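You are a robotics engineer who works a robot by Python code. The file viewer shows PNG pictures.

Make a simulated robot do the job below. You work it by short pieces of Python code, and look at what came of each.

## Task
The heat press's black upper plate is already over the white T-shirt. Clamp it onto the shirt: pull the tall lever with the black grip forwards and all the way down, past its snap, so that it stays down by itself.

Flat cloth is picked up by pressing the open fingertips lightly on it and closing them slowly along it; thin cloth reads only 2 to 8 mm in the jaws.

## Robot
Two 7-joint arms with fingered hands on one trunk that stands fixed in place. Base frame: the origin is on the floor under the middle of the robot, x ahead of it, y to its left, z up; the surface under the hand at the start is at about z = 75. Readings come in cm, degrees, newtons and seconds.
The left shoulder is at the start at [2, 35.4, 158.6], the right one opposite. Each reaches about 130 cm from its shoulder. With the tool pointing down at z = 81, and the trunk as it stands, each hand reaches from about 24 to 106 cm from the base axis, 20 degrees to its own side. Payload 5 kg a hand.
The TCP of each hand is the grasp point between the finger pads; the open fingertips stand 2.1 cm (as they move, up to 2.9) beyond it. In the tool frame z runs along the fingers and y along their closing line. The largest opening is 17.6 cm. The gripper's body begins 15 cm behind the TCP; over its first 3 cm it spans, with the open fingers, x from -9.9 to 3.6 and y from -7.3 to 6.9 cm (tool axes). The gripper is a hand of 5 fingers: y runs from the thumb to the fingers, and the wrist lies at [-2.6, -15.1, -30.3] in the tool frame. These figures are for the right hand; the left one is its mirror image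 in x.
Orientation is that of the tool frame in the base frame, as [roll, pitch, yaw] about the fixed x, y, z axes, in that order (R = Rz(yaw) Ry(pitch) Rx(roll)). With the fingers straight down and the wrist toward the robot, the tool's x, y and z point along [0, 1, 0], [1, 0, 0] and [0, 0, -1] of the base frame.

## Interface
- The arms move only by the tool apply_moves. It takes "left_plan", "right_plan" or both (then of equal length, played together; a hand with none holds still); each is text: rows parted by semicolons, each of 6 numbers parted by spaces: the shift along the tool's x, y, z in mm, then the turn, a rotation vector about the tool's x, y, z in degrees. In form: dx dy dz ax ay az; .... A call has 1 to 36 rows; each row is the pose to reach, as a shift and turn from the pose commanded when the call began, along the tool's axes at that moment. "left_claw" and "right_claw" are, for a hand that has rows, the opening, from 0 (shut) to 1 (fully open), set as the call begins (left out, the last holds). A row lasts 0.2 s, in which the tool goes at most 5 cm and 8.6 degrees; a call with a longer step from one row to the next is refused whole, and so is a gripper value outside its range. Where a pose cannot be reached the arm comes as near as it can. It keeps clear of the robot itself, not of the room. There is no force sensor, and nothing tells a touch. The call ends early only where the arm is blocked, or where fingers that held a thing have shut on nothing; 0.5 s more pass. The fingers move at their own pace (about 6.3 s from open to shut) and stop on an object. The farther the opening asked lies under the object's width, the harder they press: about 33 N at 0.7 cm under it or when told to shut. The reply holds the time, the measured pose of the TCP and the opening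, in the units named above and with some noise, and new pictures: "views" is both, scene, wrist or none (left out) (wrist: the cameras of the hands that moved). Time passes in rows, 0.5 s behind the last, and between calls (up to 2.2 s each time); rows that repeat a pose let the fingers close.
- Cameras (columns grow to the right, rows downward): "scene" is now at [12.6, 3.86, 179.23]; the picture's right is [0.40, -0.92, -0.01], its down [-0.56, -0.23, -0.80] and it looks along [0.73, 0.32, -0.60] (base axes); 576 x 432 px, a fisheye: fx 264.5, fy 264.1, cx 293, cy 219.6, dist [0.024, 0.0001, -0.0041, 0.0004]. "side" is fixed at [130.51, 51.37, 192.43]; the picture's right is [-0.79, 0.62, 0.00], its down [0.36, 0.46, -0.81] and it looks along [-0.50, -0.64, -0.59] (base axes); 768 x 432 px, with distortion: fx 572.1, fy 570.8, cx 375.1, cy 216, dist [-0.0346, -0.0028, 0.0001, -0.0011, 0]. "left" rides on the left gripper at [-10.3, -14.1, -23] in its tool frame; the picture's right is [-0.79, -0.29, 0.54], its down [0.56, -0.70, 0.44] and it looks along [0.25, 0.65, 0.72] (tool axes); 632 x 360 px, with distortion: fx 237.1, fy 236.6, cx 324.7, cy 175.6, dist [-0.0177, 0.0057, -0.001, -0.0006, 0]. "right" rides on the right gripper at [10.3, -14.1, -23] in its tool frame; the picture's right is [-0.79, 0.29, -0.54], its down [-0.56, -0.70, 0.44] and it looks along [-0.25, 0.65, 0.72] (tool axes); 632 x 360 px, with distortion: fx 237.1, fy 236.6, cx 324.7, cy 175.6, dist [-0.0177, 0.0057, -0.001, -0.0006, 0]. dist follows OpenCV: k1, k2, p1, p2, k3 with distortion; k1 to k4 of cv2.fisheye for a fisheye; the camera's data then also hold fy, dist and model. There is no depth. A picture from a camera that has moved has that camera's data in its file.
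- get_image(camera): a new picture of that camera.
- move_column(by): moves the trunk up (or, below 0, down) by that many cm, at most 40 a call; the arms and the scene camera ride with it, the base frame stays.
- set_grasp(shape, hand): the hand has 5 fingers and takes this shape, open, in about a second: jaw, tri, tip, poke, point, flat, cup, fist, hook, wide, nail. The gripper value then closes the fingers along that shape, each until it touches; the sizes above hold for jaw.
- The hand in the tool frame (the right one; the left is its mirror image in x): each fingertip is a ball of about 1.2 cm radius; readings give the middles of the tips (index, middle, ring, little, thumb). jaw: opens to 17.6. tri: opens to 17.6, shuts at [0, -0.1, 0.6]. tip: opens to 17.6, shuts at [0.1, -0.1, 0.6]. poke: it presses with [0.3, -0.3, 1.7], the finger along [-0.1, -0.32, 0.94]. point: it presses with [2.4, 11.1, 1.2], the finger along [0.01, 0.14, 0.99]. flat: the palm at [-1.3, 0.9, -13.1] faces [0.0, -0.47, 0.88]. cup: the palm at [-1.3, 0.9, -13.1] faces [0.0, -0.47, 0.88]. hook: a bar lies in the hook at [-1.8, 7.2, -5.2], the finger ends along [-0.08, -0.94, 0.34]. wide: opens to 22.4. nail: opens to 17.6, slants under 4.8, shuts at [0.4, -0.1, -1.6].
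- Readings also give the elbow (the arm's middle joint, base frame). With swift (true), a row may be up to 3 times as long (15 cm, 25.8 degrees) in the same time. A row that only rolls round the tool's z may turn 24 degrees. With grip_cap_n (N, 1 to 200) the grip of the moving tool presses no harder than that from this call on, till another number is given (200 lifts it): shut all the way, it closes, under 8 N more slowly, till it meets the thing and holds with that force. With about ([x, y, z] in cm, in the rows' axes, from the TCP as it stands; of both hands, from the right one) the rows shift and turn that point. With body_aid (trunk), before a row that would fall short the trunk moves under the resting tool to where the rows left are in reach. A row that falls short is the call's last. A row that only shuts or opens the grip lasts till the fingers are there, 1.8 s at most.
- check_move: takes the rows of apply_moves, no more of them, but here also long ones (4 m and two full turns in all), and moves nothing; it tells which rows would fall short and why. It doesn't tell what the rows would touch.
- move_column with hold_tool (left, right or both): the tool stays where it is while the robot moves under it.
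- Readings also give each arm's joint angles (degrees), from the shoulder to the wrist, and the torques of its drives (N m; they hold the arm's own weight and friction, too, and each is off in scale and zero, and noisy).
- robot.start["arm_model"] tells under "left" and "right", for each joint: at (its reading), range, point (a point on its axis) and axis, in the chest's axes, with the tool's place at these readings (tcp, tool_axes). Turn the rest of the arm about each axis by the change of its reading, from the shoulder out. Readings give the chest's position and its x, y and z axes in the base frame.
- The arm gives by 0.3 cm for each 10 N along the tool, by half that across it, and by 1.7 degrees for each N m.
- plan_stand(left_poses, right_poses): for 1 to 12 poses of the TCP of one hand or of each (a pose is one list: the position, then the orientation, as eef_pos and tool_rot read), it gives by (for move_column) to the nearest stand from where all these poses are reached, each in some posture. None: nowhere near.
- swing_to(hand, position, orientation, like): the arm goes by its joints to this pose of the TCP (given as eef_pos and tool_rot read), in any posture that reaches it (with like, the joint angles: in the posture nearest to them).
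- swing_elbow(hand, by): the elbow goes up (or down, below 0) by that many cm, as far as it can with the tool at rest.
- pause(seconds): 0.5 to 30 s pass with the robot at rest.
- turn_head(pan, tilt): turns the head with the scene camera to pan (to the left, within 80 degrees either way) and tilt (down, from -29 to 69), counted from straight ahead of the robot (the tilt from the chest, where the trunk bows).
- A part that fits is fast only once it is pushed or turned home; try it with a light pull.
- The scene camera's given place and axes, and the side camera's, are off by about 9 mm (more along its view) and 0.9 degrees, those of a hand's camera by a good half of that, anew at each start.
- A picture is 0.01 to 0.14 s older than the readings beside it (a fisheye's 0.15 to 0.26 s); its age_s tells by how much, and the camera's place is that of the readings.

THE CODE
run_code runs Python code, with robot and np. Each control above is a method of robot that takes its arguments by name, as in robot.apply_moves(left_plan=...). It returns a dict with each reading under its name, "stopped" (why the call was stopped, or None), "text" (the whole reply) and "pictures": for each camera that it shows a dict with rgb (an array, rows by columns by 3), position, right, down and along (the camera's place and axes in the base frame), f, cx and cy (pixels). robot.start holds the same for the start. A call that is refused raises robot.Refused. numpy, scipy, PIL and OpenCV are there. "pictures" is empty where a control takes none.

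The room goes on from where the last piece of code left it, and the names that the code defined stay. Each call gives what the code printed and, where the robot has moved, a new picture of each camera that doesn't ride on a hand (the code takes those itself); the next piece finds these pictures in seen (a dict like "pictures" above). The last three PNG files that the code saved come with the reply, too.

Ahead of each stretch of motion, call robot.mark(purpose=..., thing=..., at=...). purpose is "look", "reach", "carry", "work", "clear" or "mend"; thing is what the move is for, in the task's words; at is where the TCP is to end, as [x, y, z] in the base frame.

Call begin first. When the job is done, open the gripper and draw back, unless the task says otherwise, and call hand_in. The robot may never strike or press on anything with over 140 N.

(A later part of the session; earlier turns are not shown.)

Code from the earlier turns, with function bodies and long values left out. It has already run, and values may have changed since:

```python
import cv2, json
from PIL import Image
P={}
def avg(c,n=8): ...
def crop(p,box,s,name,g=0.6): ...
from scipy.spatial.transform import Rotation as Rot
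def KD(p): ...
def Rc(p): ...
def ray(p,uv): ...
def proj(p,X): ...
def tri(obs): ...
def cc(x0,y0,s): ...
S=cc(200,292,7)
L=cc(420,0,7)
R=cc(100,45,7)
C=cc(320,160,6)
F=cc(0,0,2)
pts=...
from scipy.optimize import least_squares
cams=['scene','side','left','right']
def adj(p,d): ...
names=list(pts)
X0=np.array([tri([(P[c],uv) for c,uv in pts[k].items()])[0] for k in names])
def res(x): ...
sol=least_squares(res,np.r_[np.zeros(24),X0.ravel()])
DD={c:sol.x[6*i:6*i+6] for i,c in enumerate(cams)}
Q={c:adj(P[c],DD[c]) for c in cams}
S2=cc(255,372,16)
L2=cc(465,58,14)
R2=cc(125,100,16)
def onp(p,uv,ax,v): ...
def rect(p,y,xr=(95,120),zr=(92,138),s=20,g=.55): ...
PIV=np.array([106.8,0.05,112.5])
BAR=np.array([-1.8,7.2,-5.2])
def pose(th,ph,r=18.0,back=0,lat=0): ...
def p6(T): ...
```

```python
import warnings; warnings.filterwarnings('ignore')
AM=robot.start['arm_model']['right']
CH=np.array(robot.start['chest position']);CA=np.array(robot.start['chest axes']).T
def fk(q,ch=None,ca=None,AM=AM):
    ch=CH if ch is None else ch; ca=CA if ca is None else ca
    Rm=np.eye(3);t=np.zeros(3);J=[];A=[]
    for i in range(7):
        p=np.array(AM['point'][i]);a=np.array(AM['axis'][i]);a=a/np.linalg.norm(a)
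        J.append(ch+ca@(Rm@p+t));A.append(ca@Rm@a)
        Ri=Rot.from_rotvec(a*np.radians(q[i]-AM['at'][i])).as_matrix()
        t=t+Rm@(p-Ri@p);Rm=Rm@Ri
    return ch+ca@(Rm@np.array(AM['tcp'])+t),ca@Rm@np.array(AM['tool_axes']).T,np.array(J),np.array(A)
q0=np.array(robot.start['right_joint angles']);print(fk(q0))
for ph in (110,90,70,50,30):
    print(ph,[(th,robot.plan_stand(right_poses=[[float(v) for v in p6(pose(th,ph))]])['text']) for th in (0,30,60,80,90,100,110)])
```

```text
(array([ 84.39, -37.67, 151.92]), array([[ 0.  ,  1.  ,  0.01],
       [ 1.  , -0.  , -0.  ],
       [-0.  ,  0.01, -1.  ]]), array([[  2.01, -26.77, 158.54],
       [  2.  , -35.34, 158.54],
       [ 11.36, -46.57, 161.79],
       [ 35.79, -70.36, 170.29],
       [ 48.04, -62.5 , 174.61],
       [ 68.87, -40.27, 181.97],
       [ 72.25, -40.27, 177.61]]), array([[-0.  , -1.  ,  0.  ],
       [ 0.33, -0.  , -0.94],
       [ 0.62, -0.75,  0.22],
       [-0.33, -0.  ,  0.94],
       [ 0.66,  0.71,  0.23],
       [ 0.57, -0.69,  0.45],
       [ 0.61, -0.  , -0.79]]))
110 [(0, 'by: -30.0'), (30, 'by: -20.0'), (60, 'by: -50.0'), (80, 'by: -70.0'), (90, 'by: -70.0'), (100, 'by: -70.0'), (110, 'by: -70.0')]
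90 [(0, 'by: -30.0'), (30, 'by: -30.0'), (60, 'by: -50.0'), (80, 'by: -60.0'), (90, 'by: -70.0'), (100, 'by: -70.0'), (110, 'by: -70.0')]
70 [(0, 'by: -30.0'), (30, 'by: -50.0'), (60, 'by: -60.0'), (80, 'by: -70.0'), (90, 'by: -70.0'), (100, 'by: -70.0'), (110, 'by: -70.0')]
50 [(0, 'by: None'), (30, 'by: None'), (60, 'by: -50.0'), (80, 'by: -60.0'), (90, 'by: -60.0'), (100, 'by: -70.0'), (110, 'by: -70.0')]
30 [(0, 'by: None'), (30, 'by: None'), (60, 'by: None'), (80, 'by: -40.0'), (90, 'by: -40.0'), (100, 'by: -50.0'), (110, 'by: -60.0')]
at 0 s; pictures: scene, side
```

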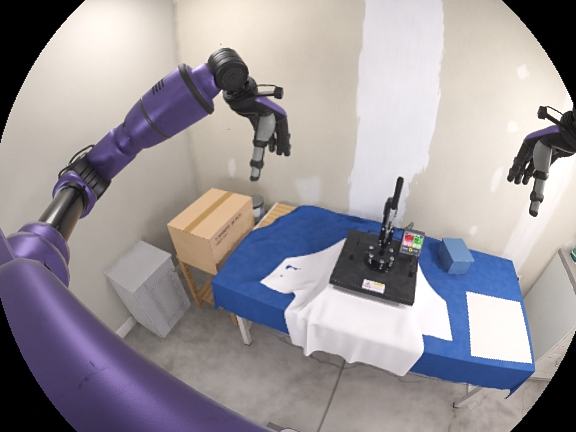

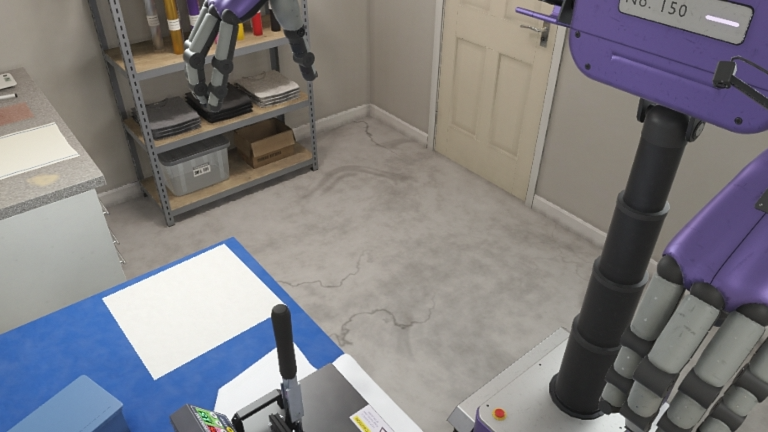

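```python
LO,HI=np.array(AM['range']).T
def ik(T,qi,dz=0,w=1e-3,AM=AM,mar=0):
    ch=CH+np.array([0,0,dz])
    def f(q):
        p,Rm,J,A=fk(q,ch,AM=AM)
        return np.r_[p-T[0],30*Rot.from_matrix(Rm@T[1].T).as_rotvec(),w*(q-qi)]
    s=least_squares(f,np.clip(qi,LO+mar+.1,HI-mar-.1),bounds=(LO+mar,HI-mar));return s.x,np.linalg.norm(s.fun[:6])
def cur(r,h='right'): return np.array(r[h+'_eef_pos']),Rot.from_euler('xyz',r[h+'_tool_rot'],degrees=True).as_matrix()
def interp(T0,T1,s): return T0[0]+s*(T1[0]-T0[0]),T0[1]@Rot.from_rotvec(s*Rot.from_matrix(T0[1].T@T1[1]).as_rotvec()).as_matrix()
for dz in(-30,):
    T0=cur(robot.start);T0=(T0[0]+[0,0,dz],T0[1]);q=q0
    for s in np.linspace(0,1,6):
        q,e=ik(interp(T0,pose(0,90),s),q,dz);print(s,q.round(0),round(e,2))
    for th in range(0,111,10):
        q,e=ik(pose(th,90-20*min(1,th/60)),q,dz);print(th,q.round(0),round(e,2),fk(q,CH+[0,0,dz])[2][3].round(0))
def tips(r,h):
    p,Rm=cur(r,h);return p+np.array(r[h+'_fingertips'])@Rm.T
def over(p,X,s=2,box=None,g=.7):
    a=(255*(np.array(p['rgb']).astype(float)/255)**g).astype(np.uint8)
    if box is None: box=(0,0,a.shape[1],a.shape[0])
    a=a[box[1]:box[3],box[0]:box[2]];a=cv2.resize(a,None,fx=s,fy=s,interpolation=cv2.INTER_CUBIC)
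    if len(X):
      for u,v in proj(p,X): cv2.circle(a,(int((u-box[0]+.5)*s),int((v-box[1]+.5)*s)),3,(255,0,0),-1)
    return Image.fromarray(a)
X=np.vstack([tips(robot.start,'left'),tips(robot.start,'right')])
over(Q['side'],X).save('a.png');over(Q['scene'],X,4,(200,80,576,260)).save('b.png')
```

```text
0.0 [108.  47. -90.  90.  77. -76.  45.] 0.0
0.2 [104.  45. -85.  85.  85. -68.  49.] 0.0
0.4 [ 98.  42. -79.  82.  91. -57.  53.] 0.0
0.6000000000000001 [ 91.  39. -75.  79.  96. -45.  57.] 0.0
0.8 [ 84.  33. -69.  76. 101. -32.  59.] 0.0
1.0 [ 75.  22. -61.  69. 107. -21.  53.] 0.0
0 [ 75.  22. -61.  69. 107. -21.  53.] 0.0 [ 48. -51. 118.]
10 [ 66.  21. -49.  72. 111. -24.  32.] 0.0 [ 47. -50. 112.]
20 [ 59.  18. -40.  73. 116. -30.  12.] 0.0 [ 45. -48. 106.]
30 [ 55.  15. -33.  72. 120. -38.  -6.] 0.0 [ 43. -46. 103.]
40 [ 52.  13. -29.  70. 122. -46. -21.] 0.0 [ 43. -45. 101.]
50 [ 51.  12. -26.  67. 124. -54. -34.] 0.0 [ 42. -44. 100.]
60 [ 51.  11. -25.  63. 124. -61. -47.] 0.0 [ 42. -43. 100.]
70 [ 50.   9. -23.  59. 125. -67. -61.] 0.0 [ 42. -41.  99.]
80 [ 50.   7. -21.  52. 126. -73. -75.] 0.0 [ 43. -40.  99.]
90 [ 53.   5. -20.  42. 126. -80. -90.] 0.0 [ 44. -38. 101.]
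100 [  60.    1.  -20.   25.  125.  -88. -108.] 0.0 [ 47. -35. 106.]
110 [  66.   -1.  -18.    9.  122.  -94. -126.] 1.7 [ 49. -33. 112.]
at 0 s; pictures: a.png, b.png
```

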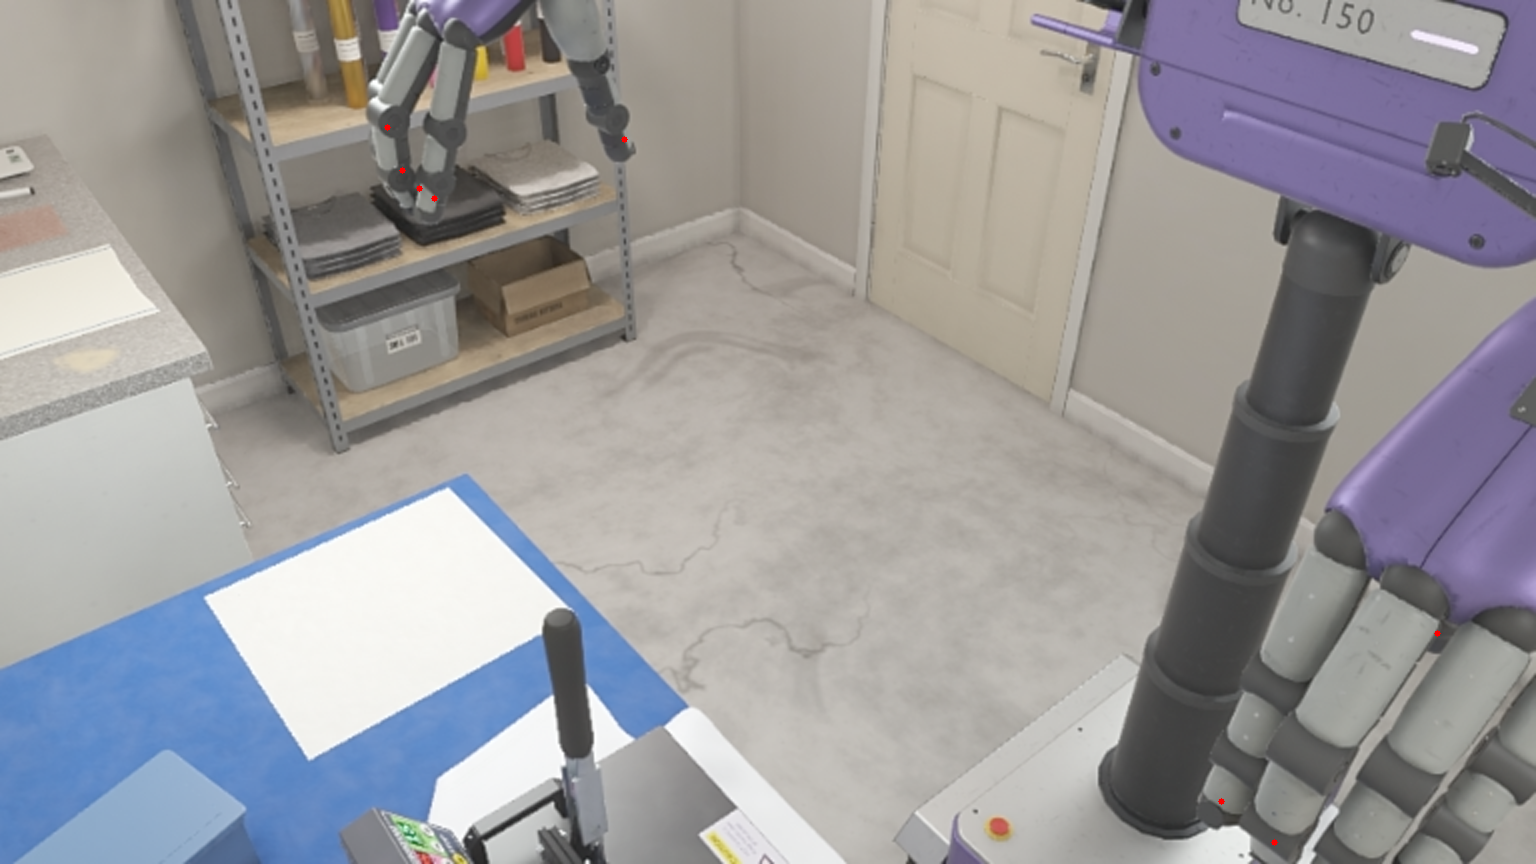

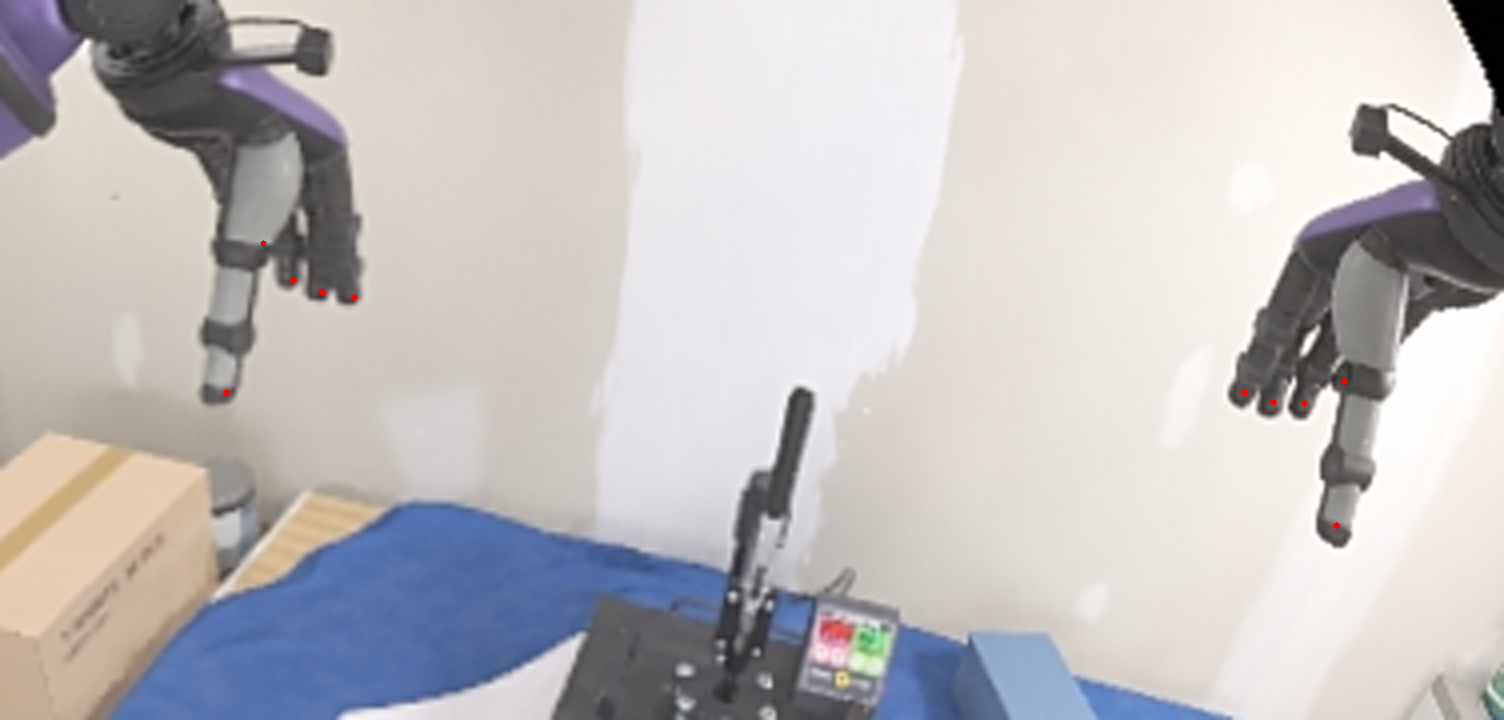

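```python
def rows(T0,Ts):
    out=[]
    for p,Rm in Ts:
        d=T0[1].T@(p-T0[0])*10; a=Rot.from_matrix(T0[1].T@Rm).as_rotvec(degrees=True)
        out.append(' '.join('%.2f'%v for v in np.r_[d,a]))
    return '; '.join(out)
T0=cur(robot.start)
for dz in (0,-15,-30,-40):
    Ts=[pose(th,90-20*min(1,th/60)) for th in range(0,111,10)]
    Ts=[(p-[0,0,dz],Rm) for p,Rm in Ts]
    r=robot.check_move(right_plan=rows(T0,Ts));print(dz,r['text']);print(r.keys())
```

```text
0 right hand would fall short: row 7, 8, 9, 10, 11, 12 (row 7: the arm is stretched; short by 0.3 cm and 1.0 degrees; the last pose is in reach with the trunk moved by -35.0 cm; with body_aid the robot looks for a place from which the rows are in reach)
right fingertips at the last pose, as now bent (base frame): [[86.8, 6.4, 106.0], [89.6, 6.5, 107.0], [92.2, 5.9, 108.3], [94.5, 2.8, 110.0], [94.3, -0.6, 88.7]]
dict_keys(['stopped', 'text', 'right hand would fall short', 'right fingertips at the last pose, as now bent (base frame)', 'pictures'])
-15 right hand would fall short: row 10, 11, 12 (row 10: the arm is stretched; short by 1.7 cm and 4.0 degrees; the last pose is in reach with the trunk moved by -25.0 cm; with body_aid the robot looks for a place from which the rows are in reach)
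right fingertips at the last pose, as now bent (base frame): [[86.8, 6.5, 121.0], [89.6, 6.6, 122.0], [92.2, 5.9, 123.3], [94.4, 2.8, 125.0], [94.2, -0.6, 103.7]]
dict_keys(['stopped', 'text', 'right hand would fall short', 'right fingertips at the last pose, as now bent (base frame)', 'pictures'])
-30 right hand would fall short: row 12 (row 12: the arm is stretched; short by 2.6 cm and 8.0 degrees; the last pose is in reach with the trunk moved by -10.0 cm; with body_aid the robot looks for a place from which the rows are in reach)
right fingertips at the last pose, as now bent (base frame): [[86.7, 6.5, 136.0], [89.6, 6.6, 137.0], [92.2, 5.9, 138.3], [94.4, 2.8, 140.0], [94.2, -0.6, 118.7]]
dict_keys(['stopped', 'text', 'right hand would fall short', 'right fingertips at the last pose, as now bent (base frame)', 'pictures'])
-40 every row is in reach
right fingertips at the last pose, as now bent (base frame): [[86.7, 6.5, 146.0], [89.5, 6.6, 147.0], [92.2, 6.0, 148.3], [94.4, 2.8, 150.0], [94.2, -0.6, 128.7]]
dict_keys(['stopped', 'text', 'every row is in reach', 'right fingertips at the last pose, as now bent (base frame)', 'pictures'])
at 0 s; pictures: scene, side
```

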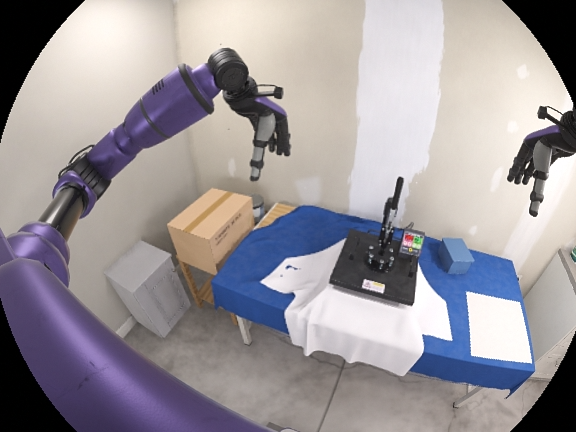

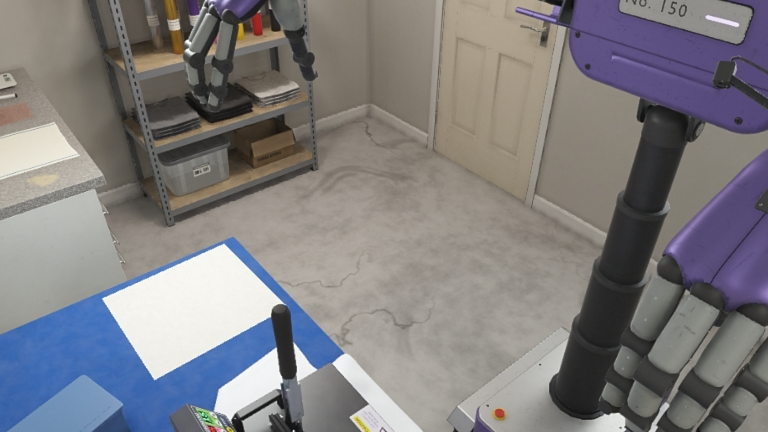

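```python
robot.mark(purpose='reach',thing='the tall lever with the black grip',at=[float(v) for v in pose(0,85)[0].round(1)])
r=robot.set_grasp(shape='hook',hand='right');print(r['text']); last=r
H={c:avg(c,4) for c in ('scene','side','right')}
p,Rm=cur(r);X=np.vstack([tips(r,'right'),p+Rm@BAR])
over(adj(H['side'],DD['side']),X,6,(160,0,340,130)).save('a.png');over(adj(H['scene'],DD['scene']),X,8,(470,95,576,215)).save('b.png');over(adj(H['right'],DD['right']),X,2).save('c.png')
```

```text
time: 1.6
left_eef_pos: [80.53, 40.27, 144.69]
left_tool_rot: [-179.8, -0.2, 89.9]
left_opening: 17.56
left_shape: jaw
left_fingertips: [[-1.1, 9.97, 0.69], [1.91, 9.95, 0.67], [4.81, 10.12, 0.04], [7.52, 9.79, -3.2], [0.04, -10.07, 0.49]]
left_joint angles: [80.3, 52.2, -56.0, 105.8, 62.4, -91.4, 44.7]
left_joint torques: [54.33, 3.11, 38.55, 1.65, -3.99, 3.8, -0.1]
left_elbow: [35.02, 72.81, 154.85]
right_eef_pos: [86.48, -37.77, 150.68]
right_tool_rot: [-179.9, 0.1, 89.8]
right_opening: 3.99
right_shape: hook
right_fingertips: [[1.41, 5.73, -2.84], [-1.86, 6.64, -1.6], [-5.05, 6.07, -2.29], [-8.29, 4.29, -4.78], [8.59, 8.61, -7.45]]
right_joint angles: [109.2, 48.6, -89.8, 93.8, 76.5, -77.3, 46.8]
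right_joint torques: [59.46, -5.0, 36.7, -7.26, -3.49, 4.17, -0.3]
right_elbow: [35.89, -70.57, 170.53]
trunk travel left (down, up): [-74.4, 5.7]
chest position: [2.3, 0.07, 158.51]
chest axes: [[0.9999, -0.0002, -0.015], [0.0002, 1.0, 0.0], [0.015, 0.0, 0.9999]]
head pan, tilt: [23.3, 36.4]
at 2 s; pictures: scene, side, a.png, b.png, c.png
```

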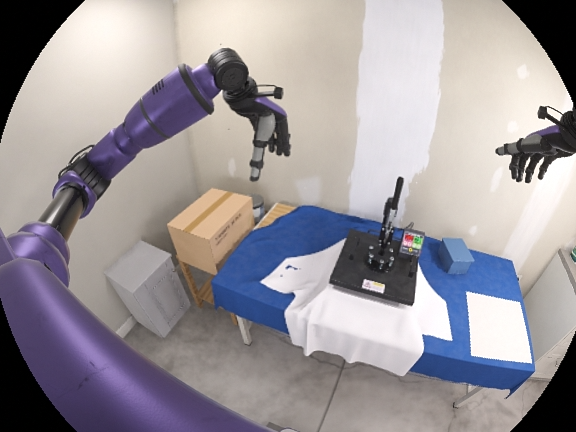

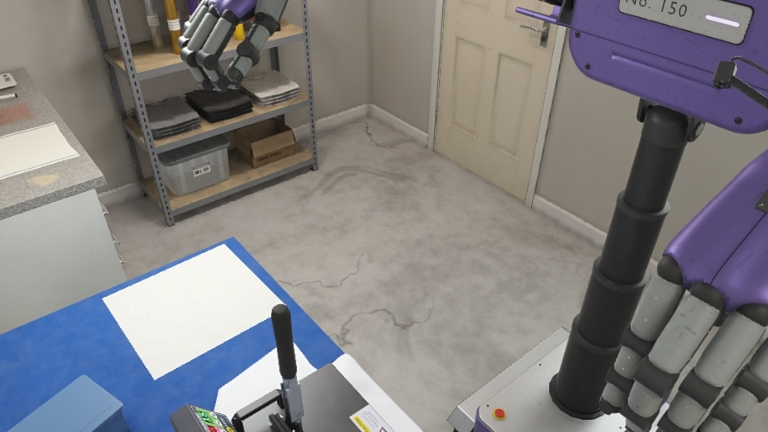

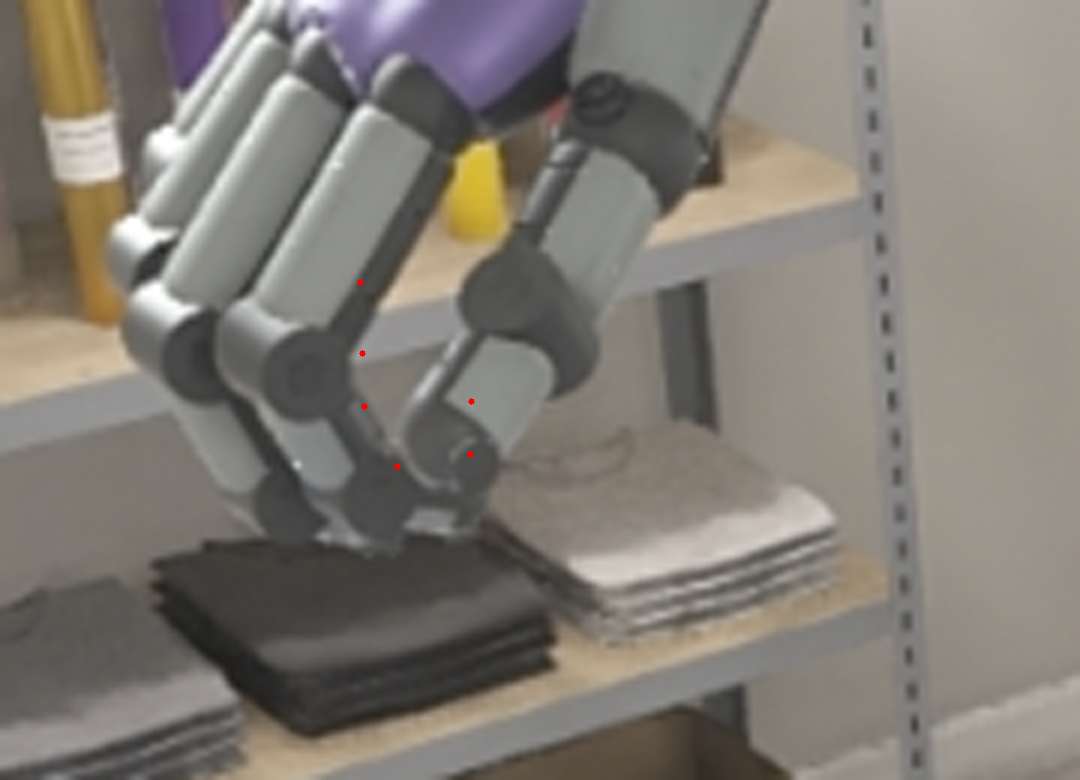

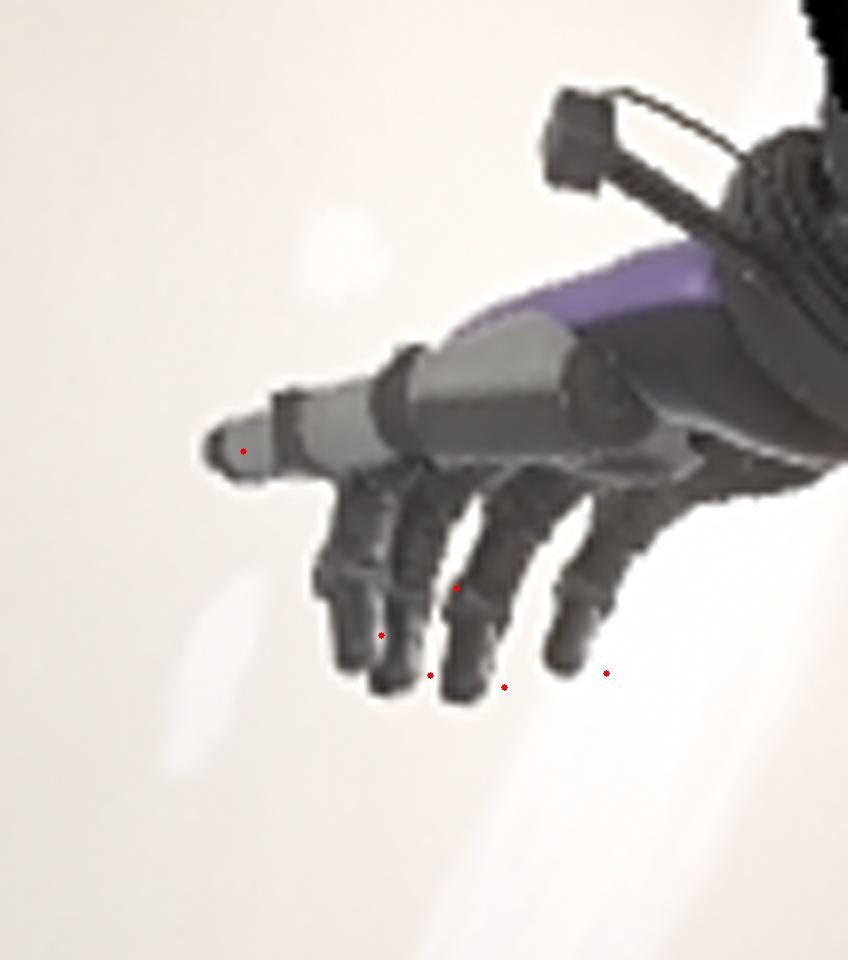

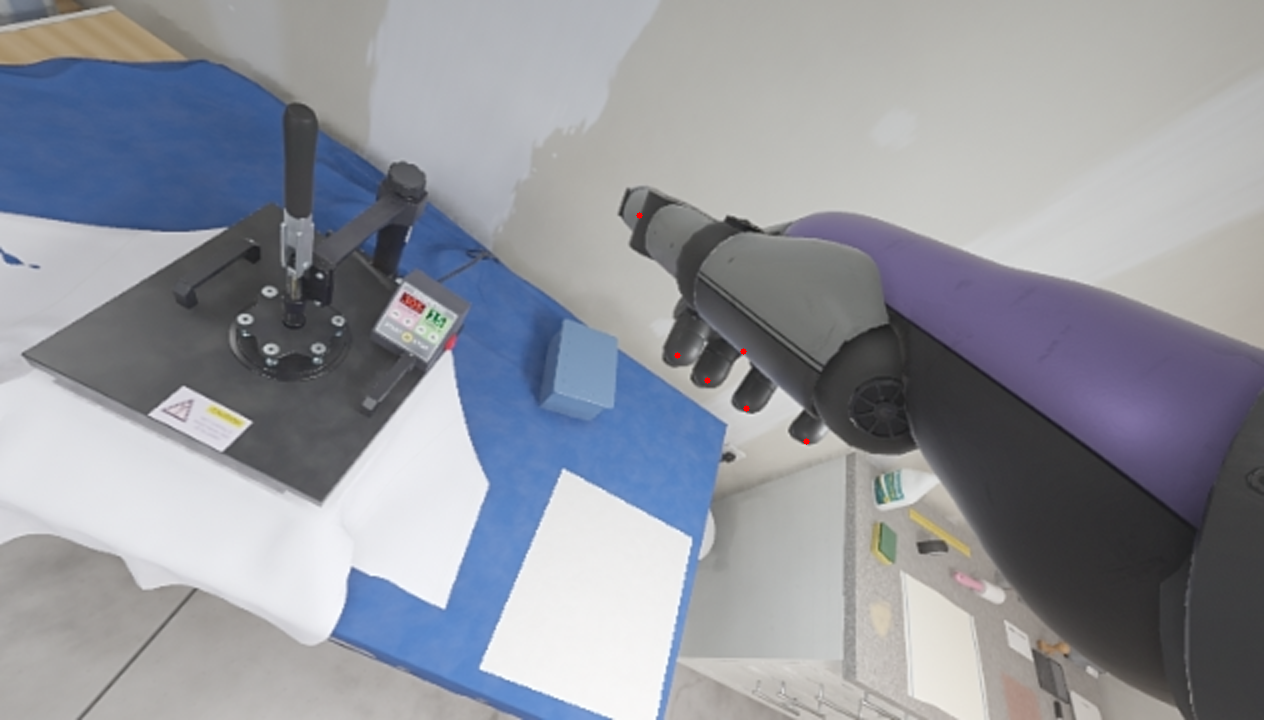

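```python
r=robot.get_image(camera='scene');print(r['text'])
H={c:avg(c,4) for c in ('scene','side','right','left')}
p,Rm=cur(last);X=np.vstack([tips(last,'right'),p+Rm@BAR])
over(H['side'],X,6,(160,0,340,130)).save('a.png');over(H['scene'],X,8,(470,95,576,215)).save('b.png');over(H['right'],X,6,(290,80,470,240),.5).save('c.png')
print(proj(H['side'],X))
```

```text
taken
[[236.36  81.51]
 [224.19  83.61]
 [218.68  73.61]
 [217.83  52.91]
 [236.38  72.69]
 [218.16  64.88]]
at 2 s; pictures: a.png, b.png, c.png
```

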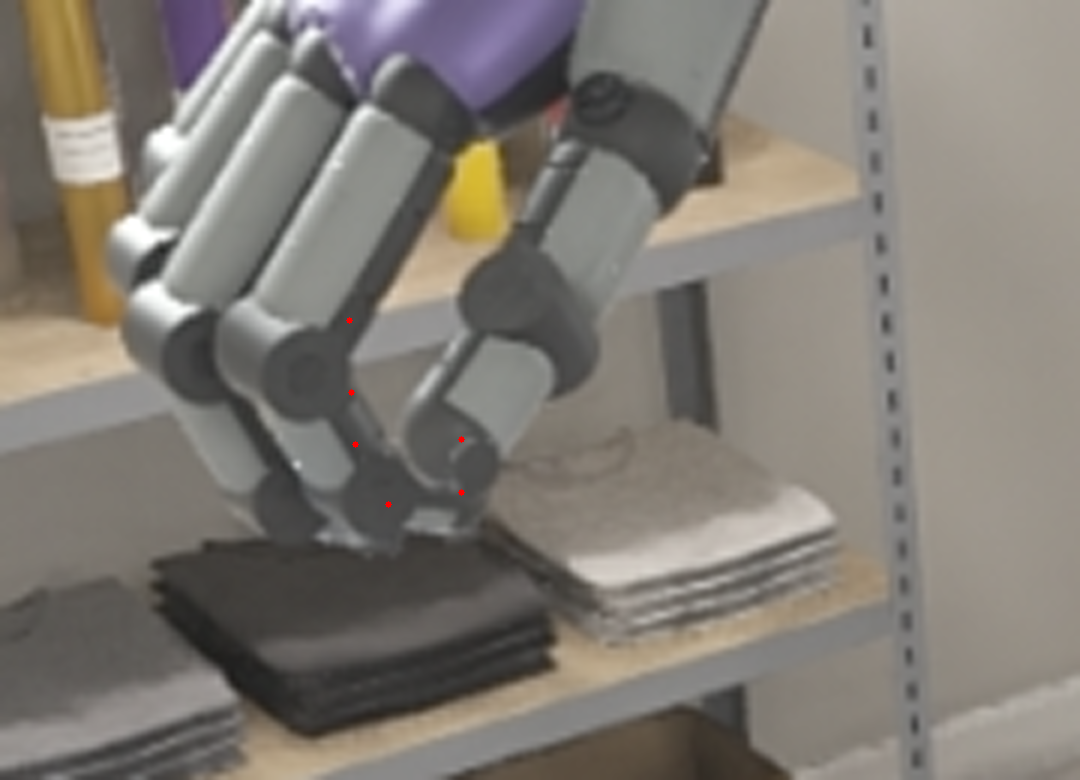

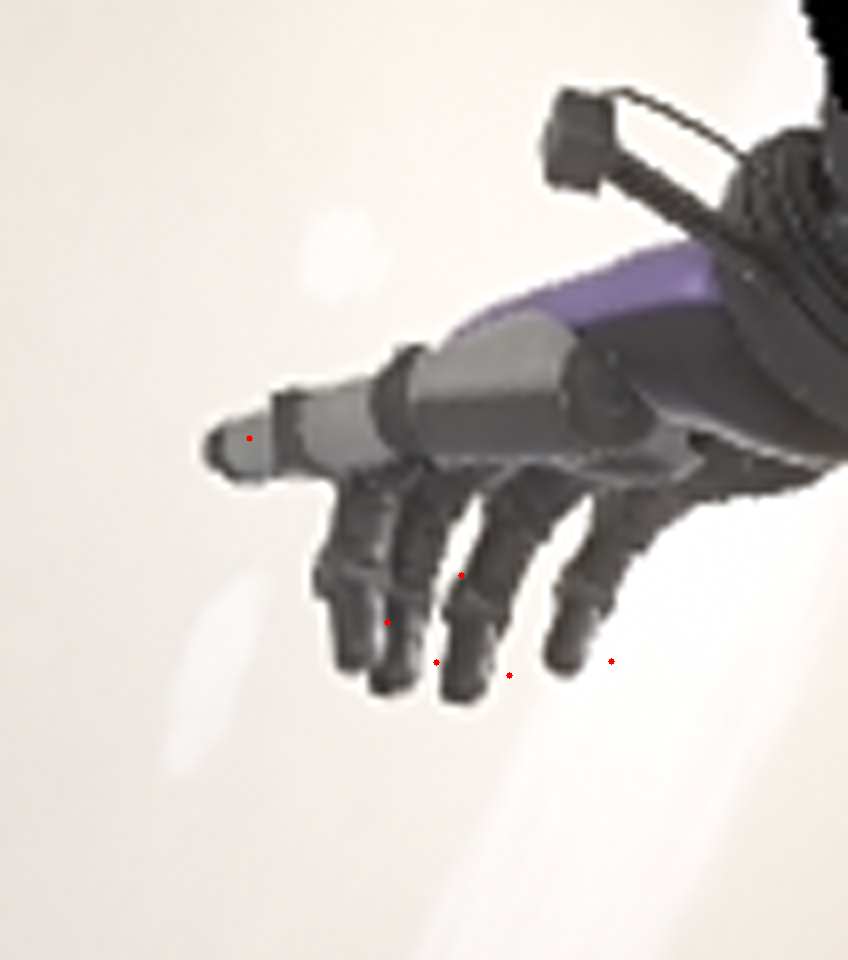

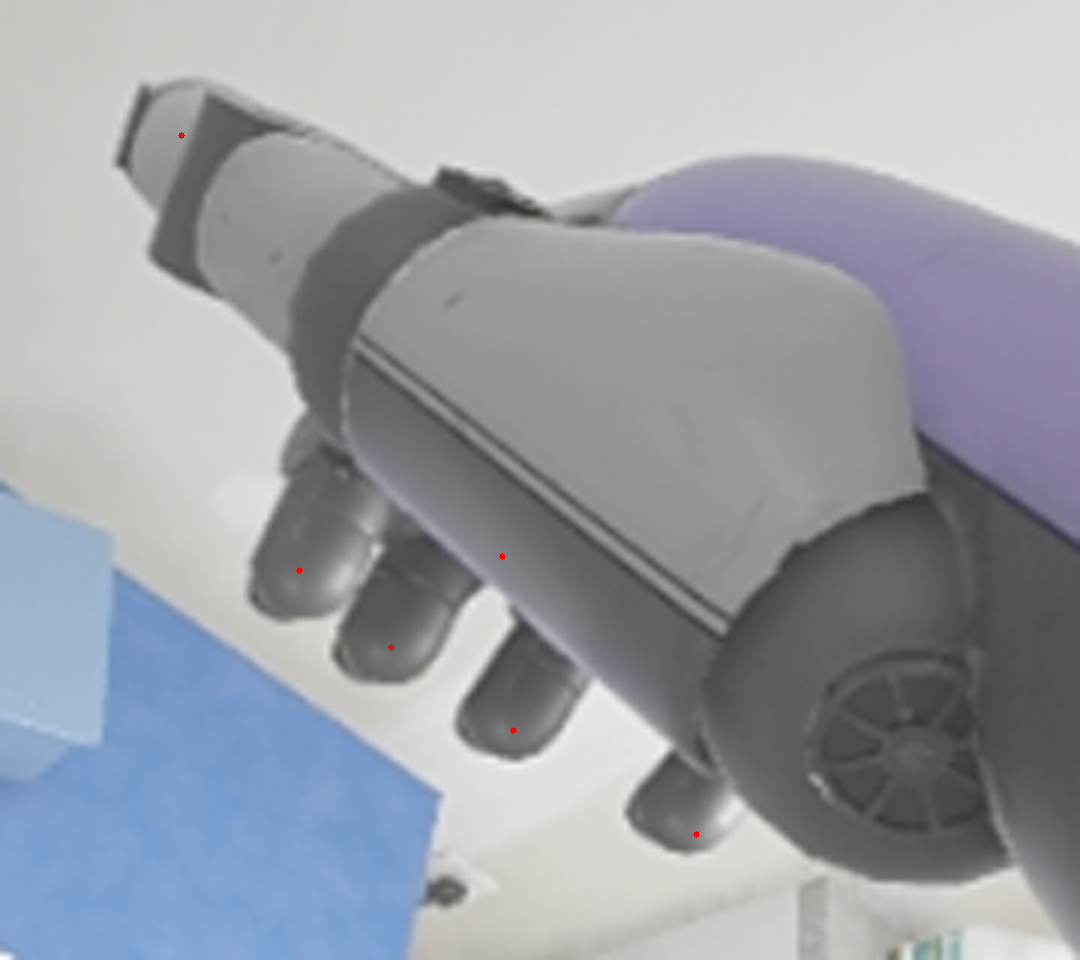

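```python
S3=cc(160,0,6);C4=cc(200,80,4);R3=cc(290,80,6)
tl,tr,th_=tips(robot.start,'left'),tips(robot.start,'right'),tips(last,'right')
known=[('side',P['side'],F(620,148),tr[4]),('side',P['side'],F(428,210),tr[0]),('side',P['side'],F(1224,803),tl[3]),
('side',H['side'],S3(462,457),th_[4]),('side',H['side'],S3(455,505),th_[0]),
('scene',P['scene'],C4(219,388),tl[4]),('scene',P['scene'],C4(348,292),tl[0]),('scene',P['scene'],C4(317,288),tl[1]),
('scene',P['scene'],C4(1335,530),tr[4]),('scene',P['scene'],C4(1241,395),tr[0]),('scene',P['scene'],C4(1270,405),tr[1]),('scene',P['scene'],C4(1301,407),tr[2]),
('right',H['right'],R3(298,572),th_[0]),('right',H['right'],R3(386,635),th_[1]),('right',H['right'],R3(506,710),th_[2])]
def res2(x):
    r=list(res(x));D=x[:24].reshape(4,6)
    for c,p,uv,X in known: r+=list((proj(adj(p,D[cams.index(c)]),X)[0]-uv)/{'side':1.5,'scene':.7,'right':2}[c])
    return np.array(r)
sol=least_squares(res2,sol.x)
DD={c:sol.x[6*i:6*i+6] for i,c in enumerate(cams)};print(DD,sol.cost)
Q={c:adj(P[c],DD[c]) for c in cams}
W={}
for k,v in pts.items():
    X,e=tri([(Q[c],uv) for c,uv in v.items()]); W[k]=X;print(k,X.round(1),e)
for c,uv,ys in [('side',S2(708,660),1),('left',L2(318,492),1),('right',R2(437,530),-1)]:
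    print(c,[onp(Q[c],uv,1,W['gripbot'][1]+ys*y) for y in(1.2,1.5,1.8)])
p,Rm=cur(last);hs=adj(H['side'],DD['side'])
for nm,uv,xt in [('PIP',S3(303,372),2.7),('DIP',S3(378,503),2.6),('tip',S3(455,505),1.4),('mPIP',S3(203,350),-.6),('mDIP',S3(292,505),-.7),('MCP',S3(425,105),1.2)]:
    o,d=ray(hs,uv);o=Rm.T@(o-p);d=Rm.T@d;print(nm,o+d*(xt-o[0])/d[0])
```

```text
{'scene': array([ 1.46, -2.03, -1.08, -1.  , -1.04,  0.57]), 'side': array([ 5.03, -0.03, -9.48, -0.71, -1.59,  0.24]), 'left': array([ 0.18,  0.56,  0.98, -1.09, -0.19,  0.51]), 'right': array([-0.5 ,  0.35, -1.02,  0.57,  0.63, -0.35])} 375.3565538322938
top [107.1   0.6 134.1] [[-3.0, -1.8], [-1.4, 0.3], [-0.8, 0.3]]
gripbot [107.8   0.8 119.1] [[-4.3, -3.2], [-0.8, 0.1], [0.1, -0.4], [-1.8, 0.8]]
FR [ 88.3 -18.8  87.5] [[-1.1, -0.7], [-0.2, -0.2], [0.2, 0.5], [-0.4, 0.1]]
FL [87.8 20.2 87.6] [[0.4, 0.4], [0.2, -0.3], [-0.4, -0.2]]
BL [127.3  20.3  87.3] [[0.4, 0.4], [0.1, 0.6], [0.0, -0.5]]
knob [132.9   1.8 108.2] [[-1.2, -0.3], [-1.3, 1.0], [1.4, 0.0]]
boltF [102.   -0.3  93.4] [[0.1, -0.4], [0.5, -0.7], [-0.4, 0.4]]
boltFL [103.9   5.2  93.4] [[0.1, -0.2], [0.4, -0.6], [-0.4, 0.3]]
boltBL [109.8   6.3  93.2] [[0.1, -0.0], [0.2, -0.4], [-0.3, 0.1]]
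boltFR [105.8  -4.7  93.1] [[0.1, -0.1], [0.3, -0.3], [-0.3, 0.1]]
yellow [116.2 -13.4  92.2] [[0.7, -0.0], [-0.4, -0.0], [-0.2, 0.1], [0.8, -0.4]]
plunger [107.7   0.8  92.9] [[0.1, -0.2], [0.3, -0.3], [-0.2, 0.2]]
side [array([106.95,   1.98, 107.74]), array([107.07,   2.28, 108.2 ]), array([107.2 ,   2.58, 108.67])]
left [array([107.87,   1.98, 109.33]), array([107.43,   2.28, 109.93]), array([107.  ,   2.58, 110.54])]
right [array([107.87,  -0.42, 109.39]), array([107.46,  -0.72, 110.12]), array([107.05,  -1.02, 110.85])]
PIP [ 2.7  10.52 -9.63]
DIP [ 2.6   8.96 -5.01]
tip [ 1.4   6.06 -3.72]
mPIP [-0.6  12.26 -9.76]
mDIP [-0.7  10.49 -4.26]
MCP [  1.2    4.76 -15.93]
at 2 s; pictures: none, as the robot has not moved
```

```python
known[2]=('side',P['side'],F(1224,803),tl[0])
sol=least_squares(res2,np.r_[np.zeros(24),X0.ravel()])
DD={c:sol.x[6*i:6*i+6] for i,c in enumerate(cams)};print(DD,sol.cost,sol.fun[-30:])
Q={c:adj(P[c],DD[c]) for c in cams}
W={}
for k,v in pts.items():
    X,e=tri([(Q[c],uv) for c,uv in v.items()]); W[k]=X;print(k,X.round(1),e)
for c,uv,ys in [('side',S2(708,660),1),('left',L2(318,492),1),('right',R2(437,530),-1)]:
    print(c,[onp(Q[c],uv,1,W['gripbot'][1]+ys*y) for y in(1.2,1.5,1.8)])
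p,Rm=cur(last);hs=adj(H['side'],DD['side'])
for nm,uv,xt in [('PIP',S3(303,372),2.7),('DIP',S3(378,503),2.6),('tip',S3(455,505),1.4),('mPIP',S3(203,350),-.6),('mDIP',S3(292,505),-.7),('MCP',S3(425,105),1.2)]:
    o,d=ray(hs,uv);o=Rm.T@(o-p);d=Rm.T@d;print(nm,o+d*(xt-o[0])/d[0])
```

```text
{'scene': array([ 0.11, -0.33,  0.66,  0.29,  0.54, -0.12]), 'side': array([-0.26,  0.31, -0.79,  0.1 ,  0.33, -0.04]), 'left': array([ 0.48, -0.02,  0.34, -0.04,  0.63,  0.33]), 'right': array([-0.04,  0.23, -0.9 ,  0.4 ,  0.34,  0.02])} 36.7709337427206 [-0.34  0.78  0.59  0.36 -1.02  0.67 -0.46 -2.02  0.13 -1.48 -0.06  0.12
  0.12  0.59 -0.13  0.17 -0.32 -0.5   0.13 -0.04  0.03  0.11  0.16 -0.21
 -0.64 -0.24 -0.58  0.82 -0.67  1.31]
top [106.5  -0.5 135.7] [[0.5, 0.7], [-0.3, -0.6], [0.4, 0.1]]
gripbot [106.6  -0.5 121.8] [[-0.7, -0.7], [-0.2, -0.2], [-0.0, -0.7], [-0.5, 0.5]]
FR [ 87.3 -19.1  92.2] [[0.0, 0.3], [-0.3, 0.5], [-0.5, 0.5], [0.4, -0.4]]
FL [87.3 18.4 91.6] [[0.5, 0.9], [0.0, 0.0], [-0.3, -0.4]]
BL [124.6  17.9  92.4] [[0.3, -0.1], [0.3, 0.4], [-0.0, -0.2]]
knob [130.1   0.4 112.1] [[-1.2, -1.3], [-1.1, 1.1], [1.6, 0.5]]
boltF [100.6  -1.4  97.5] [[-0.1, -0.3], [0.2, -0.3], [-0.1, 0.3]]
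boltFL [102.5   3.8  97.4] [[-0.0, -0.2], [0.2, -0.4], [-0.2, 0.2]]
boltBL [108.1   4.8  97.4] [[-0.0, -0.2], [0.1, -0.2], [-0.1, 0.1]]
boltFR [104.2  -5.7  97.4] [[-0.0, -0.1], [0.0, -0.0], [0.0, 0.1]]
yellow [113.6 -14.   97.3] [[0.3, -0.3], [0.3, -0.0], [-0.0, 0.1], [0.4, 0.2]]
plunger [106.1  -0.5  97.1] [[0.0, -0.3], [0.2, -0.1], [-0.0, 0.2]]
side [array([106.17,   0.66, 112.79]), array([106.32,   0.96, 113.26]), array([106.46,   1.26, 113.73])]
left [array([106.45,   0.66, 112.51]), array([106.03,   0.96, 113.07]), array([105.62,   1.26, 113.64])]
right [array([106.28,  -1.74, 112.78]), array([105.87,  -2.04, 113.5 ]), array([105.47,  -2.34, 114.22])]
PIP [ 2.7  10.2  -7.88]
DIP [ 2.6   8.62 -3.65]
tip [ 1.4   5.82 -2.45]
mPIP [-0.6  11.64 -7.86]
mDIP [-0.7   9.85 -2.81]
MCP [  1.2    4.93 -13.74]
at 2 s; pictures: none, as the robot has not moved
```

```python
for nm,uv,xt in [('iPIPc',S3(272,358),1.4),('mPIPc',S3(175,340),-1.86),('rPIPc',S3(158,268),-5),('lPIPc',S3(185,170),-8.1)]:
    o,d=ray(hs,uv);o=Rm.T@(o-p);d=Rm.T@d;print(nm,o+d*(xt-o[0])/d[0])
# grip width from three directions
for c,a,b in [('side',S(512,250),S(642,250)),('left',L(428,130),L(541,130)),('right',R(294,200),R(406,200)),('side',S(546,450),S(663,450)),('left',L(443,330),L(540,330)),('right',R(296,370),R(393,370)),('scene',C(455,160),C(491,168))]:
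    o,d1=ray(Q[c],a);o,d2=ray(Q[c],b);print(c,np.linalg.norm(d1-d2)*np.linalg.norm(onp(Q[c],(a+b)/2,0,106.5)-o))
PIV=np.array([106.45,-0.4,113.0])
def sm(s): s=np.clip(s,0,1);return s*s*(3-2*s)
def pose2(th,ph,sy,sz,B=(-8.2,5.3,-8.8),r=10.7):
    t,f=np.radians([th,ph]);a=np.array([-np.sin(t),0,np.cos(t)]);m=np.array([-np.cos(t),0,-np.sin(t)])
    dt=np.array([1,sy,sz]);dt/=np.linalg.norm(dt);ft=np.array([0,-np.sin(f),np.cos(f)]);ft-=dt*(ft@dt);ft/=np.linalg.norm(ft)
    Rm=np.array([a,m,np.cross(a,m)]).T@np.array([dt,ft,np.cross(dt,ft)])
    return PIV+r*a-Rm@np.array(B),Rm
def arc(th):
    s=sm(th/65);return pose2(th,92-37*s,.22-.16*s,.1-.155*s)
T0=cur(last)
for dz in (-20,-25,-30):
    Ts=[pose2(0,95,.22,.1,(-8.2,-1,3)),pose2(0,93,.22,.1,(-8.2,0.5,-7))]+[arc(th) for th in range(0,121,10)]
    print(dz,robot.check_move(right_plan=rows(T0,[(p_-[0,0,dz],R_) for p_,R_ in Ts]))['text'])
q=q0
for T in Ts:
    q,e=ik(T,q,-28);print(T[0],T[0]+T[1]@[-2.6,-15.1,-30.3],T[0]+T[1]@[10.3,-14.1,-23],q.round(0),round(e,1))
```

```text
iPIPc [ 1.4  10.49 -7.96]
mPIPc [-1.86 11.92 -7.84]
rPIPc [-5.  10.9 -8.8]
lPIPc [ -8.1    8.48 -10.32]
side 2.614265520918494
left 2.63777568917183
right 2.6165972714190637
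side 2.461058492205361
left 2.46765707993063
right 2.481867706477631
scene 2.3905355097785015
-20 right hand would fall short: row 14, 15 (row 14: the arm is stretched; short by 1.8 cm and 5.0 degrees; the last pose is in reach with the trunk moved by -15.0 cm; with body_aid the robot looks for a place from which the rows are in reach)
right fingertips at the last pose, as now bent (base frame): [[90.9, 4.9, 119.9], [93.6, 6.4, 121.7], [96.3, 5.4, 123.4], [98.9, 2.3, 125.3], [82.2, 2.8, 119.8]]
-25 right hand would fall short: row 15 (row 15: the arm is stretched; short by 3.0 cm and 9.0 degrees; the last pose is in reach with the trunk moved by -10.0 cm; with body_aid the robot looks for a place from which the rows are in reach)
right fingertips at the last pose, as now bent (base frame): [[90.9, 4.9, 124.9], [93.5, 6.4, 126.7], [96.3, 5.4, 128.4], [98.8, 2.3, 130.3], [82.2, 2.8, 124.8]]
-30 right hand would fall short: row 15 (row 15: the arm is stretched; short by 0.9 cm and 2.0 degrees; the last pose is in reach with the trunk moved by -5.0 cm; with body_aid the robot looks for a place from which the rows are in reach)
right fingertips at the last pose, as now bent (base frame): [[90.9, 4.9, 129.9], [93.5, 6.4, 131.7], [96.2, 5.4, 133.4], [98.8, 2.3, 135.3], [82.2, 2.8, 129.8]]
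[105.41  -4.12 131.59] [ 89.25 -32.69 122.89] [ 87.87 -26.56 136.35] [ 62.  13. -31.  58. 114. -30.  13.] 0.0
[104.4    5.87 132.24] [ 89.27 -23.26 123.54] [ 87.67 -17.18 137.01] [ 63.   7. -34.  55. 113. -27.  13.] 0.0
[ 99.63   7.79 131.39] [ 85.02 -21.6  122.69] [ 83.31 -15.56 136.15] [ 60.  11. -39.  66. 110. -22.  22.] 0.0
[ 96.29   7.58 129.88] [ 84.43 -22.45 119.37] [ 80.31 -16.35 132.27] [ 55.   7. -30.  67. 114. -29.   2.] 0.0
[ 92.96   7.04 127.62] [ 85.49 -24.41 117.23] [ 78.93 -18.17 129.  ] [ 53.   6. -25.  64. 119. -41. -12.] 0.0
[ 90.01   6.24 124.64] [ 87.34 -26.61 116.47] [ 78.49 -20.17 126.52] [ 55.   6. -24.  60. 121. -53. -23.] 0.0
[ 87.74   5.33 121.09] [ 89.07 -28.33 116.77] [ 78.27 -21.73 124.55] [ 57.   7. -25.  55. 121. -63. -31.] 0.0
[ 86.33   4.48 117.25] [ 89.97 -29.28 117.23] [ 77.74 -22.61 122.39] [ 59.   8. -27.  53. 119. -69. -40.] 0.0
[ 85.8    3.93 113.4 ] [ 89.9  -29.62 116.6 ] [ 76.88 -22.93 119.12] [ 59.   9. -28.  53. 116. -72. -49.] 0.0
[ 86.04   3.86 109.77] [ 89.53 -29.65 114.01] [ 76.27 -22.96 114.16] [ 57.   8. -27.  53. 115. -73. -61.] 0.0
[ 86.91   3.86 106.28] [ 89.62 -29.65 111.05] [ 76.53 -22.96 108.9 ] [ 56.   7. -26.  51. 115. -74. -74.] 0.0
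[ 88.38   3.86 102.99] [ 90.21 -29.65 108.16] [ 77.69 -22.96 103.77] [ 56.   6. -25.  46. 115. -76. -87.] 0.0
[ 90.39   3.86 100.  ] [ 91.3  -29.65 105.41] [ 79.73 -22.96  98.92] [  57.    4.  -25.   39.  114.  -78. -102.] 0.0
[92.89  3.86 97.41] [ 92.84 -29.65 102.9 ] [ 82.58 -22.96  94.49] [  62.    2.  -24.   26.  114.  -82. -119.] 0.0
[95.81  3.86 95.29] [ 94.81 -29.65 100.69] [ 86.16 -22.96  90.63] [  68.   -2.  -23.    9.  114.  -85. -139.] 0.9
at 2 s; pictures: scene, side
```

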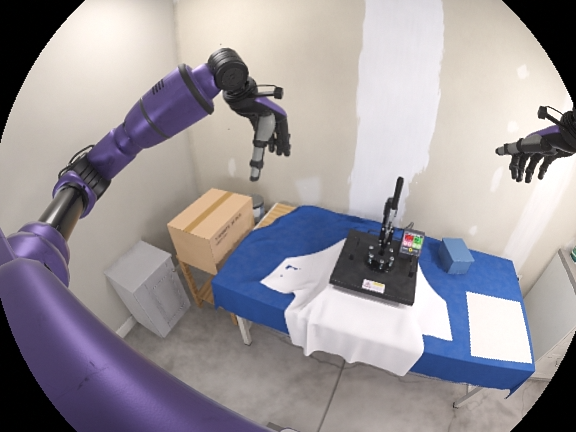

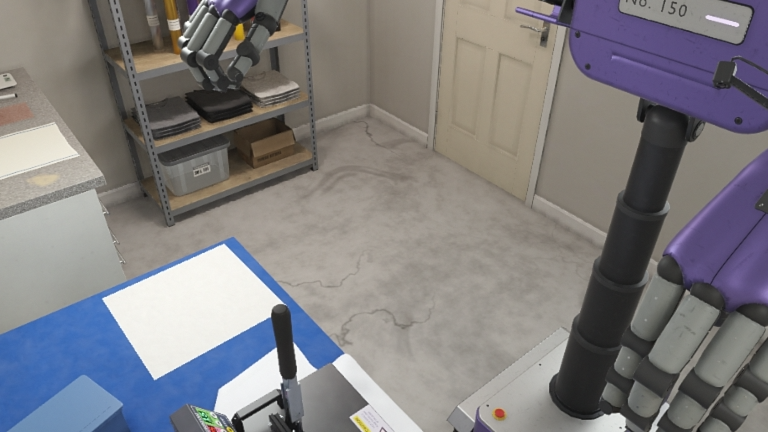

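```python
B0=(-8.2,5.4,-9.4)
def arc(th):
    s=sm(th/65);return pose2(th,92-37*s,.22-.18*s,.15-.17*s,B0)
def steps(T0,Ts):
    L_=[T0]+list(Ts)
    return max(np.linalg.norm(a[0]-b[0]) for a,b in zip(L_,L_[1:])),max(np.degrees(Rot.from_matrix(a[1].T@b[1]).magnitude()) for a,b in zip(L_,L_[1:]))
def show(r):
    for k in ('stopped','time','right_eef_pos','right_tool_rot','right_opening','right_fingertips','right_joint angles','right_joint torques','right_elbow','chest position','chest axes'): print(k,r.get(k))
PRE=pose2(0,94,.22,.15,(-8.2,-1.0,-1.5))
robot.mark(purpose='reach',thing='the tall lever with the black grip',at=[float(v) for v in PRE[0].round(1)])
r=robot.move_column(by=-26);print(r['text']);last=r
T0=cur(r)
if r['stopped'] is None and abs(T0[0][2]-124.7)<4:
    n=18;Ts=[interp(T0,PRE,sm((i+1)/n)) for i in range(n)];print(steps(T0,Ts))
    c=robot.check_move(right_plan=rows(T0,Ts+[arc(t) for t in range(0,111,10)]));print(c['text'])
    if 'every row' in c['text']:
        r=robot.apply_moves(right_plan=rows(T0,Ts),views='wrist');show(r);last=r;print(PRE[0])
        Image.fromarray(np.array(r['pictures']['right']['rgb']).astype(np.uint8)).resize((1264,720),Image.BICUBIC).save('a.png')
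```

```text
time: 5.4
left_eef_pos: [80.41, 40.31, 118.7]
left_tool_rot: [-179.9, -0.1, 89.9]
left_opening: 17.56
left_shape: jaw
left_fingertips: [[-1.1, 9.97, 0.69], [1.91, 9.95, 0.67], [4.81, 10.12, 0.04], [7.52, 9.79, -3.2], [0.04, -10.07, 0.49]]
left_joint angles: [69.5, 44.6, -36.8, 106.7, 53.4, -102.1, 38.5]
left_joint torques: [54.52, 8.54, 33.84, 6.4, -3.46, 4.37, -0.07]
left_elbow: [38.47, 68.75, 120.96]
right_eef_pos: [86.43, -37.77, 124.84]
right_tool_rot: [179.9, 0.0, 89.9]
right_opening: 3.99
right_shape: hook
right_fingertips: [[1.43, 5.8, -2.94], [-1.81, 6.58, -1.76], [-4.89, 5.42, -2.69], [-8.21, 3.71, -5.29], [8.55, 8.52, -7.3]]
right_joint angles: [85.6, 42.9, -52.1, 94.8, 59.5, -96.2, 39.7]
right_joint torques: [61.22, 4.84, 31.87, 3.56, -3.28, 4.71, -0.44]
right_elbow: [41.28, -67.16, 130.66]
trunk travel left (down, up): [-48.4, 31.7]
chest position: [2.74, 0.07, 132.54]
chest axes: [[0.9988, -0.0002, -0.0484], [0.0002, 1.0, 0.0], [0.0484, 0.0, 0.9988]]
head pan, tilt: [23.3, 36.4]
(np.float64(3.5629903825932514), np.float64(8.192740407841557))
every row is in reach
right fingertips at the last pose, as now bent (base frame): [[88.7, 5.0, 102.4], [91.7, 6.4, 103.6], [94.7, 5.0, 104.4], [97.7, 1.9, 105.8], [80.3, 2.9, 104.0]]
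stopped None
time 10.0
right_eef_pos [105.5, -0.25, 131.96]
right_tool_rot [56.2, -75.3, -149.3]
right_opening 3.99
right_fingertips [[1.43, 5.8, -2.94], [-1.81, 6.58, -1.76], [-4.89, 5.42, -2.69], [-8.21, 3.71, -5.29], [8.58, 8.41, -7.3]]
right_joint angles [57.6, 3.8, -16.1, 61.3, 97.9, -36.5, 16.4]
right_joint torques [72.92, -3.32, 10.87, 31.99, 4.33, 2.45, -1.22]
right_elbow [45.99, -38.02, 107.47]
chest position [2.76, 0.0, 132.73]
chest axes [[0.9988, -0.0001, -0.049], [0.0001, 1.0, 0.0], [0.049, 0.0, 0.9988]]
[105.68  -0.08 132.05]
at 10 s; pictures: scene, side, a.png
```

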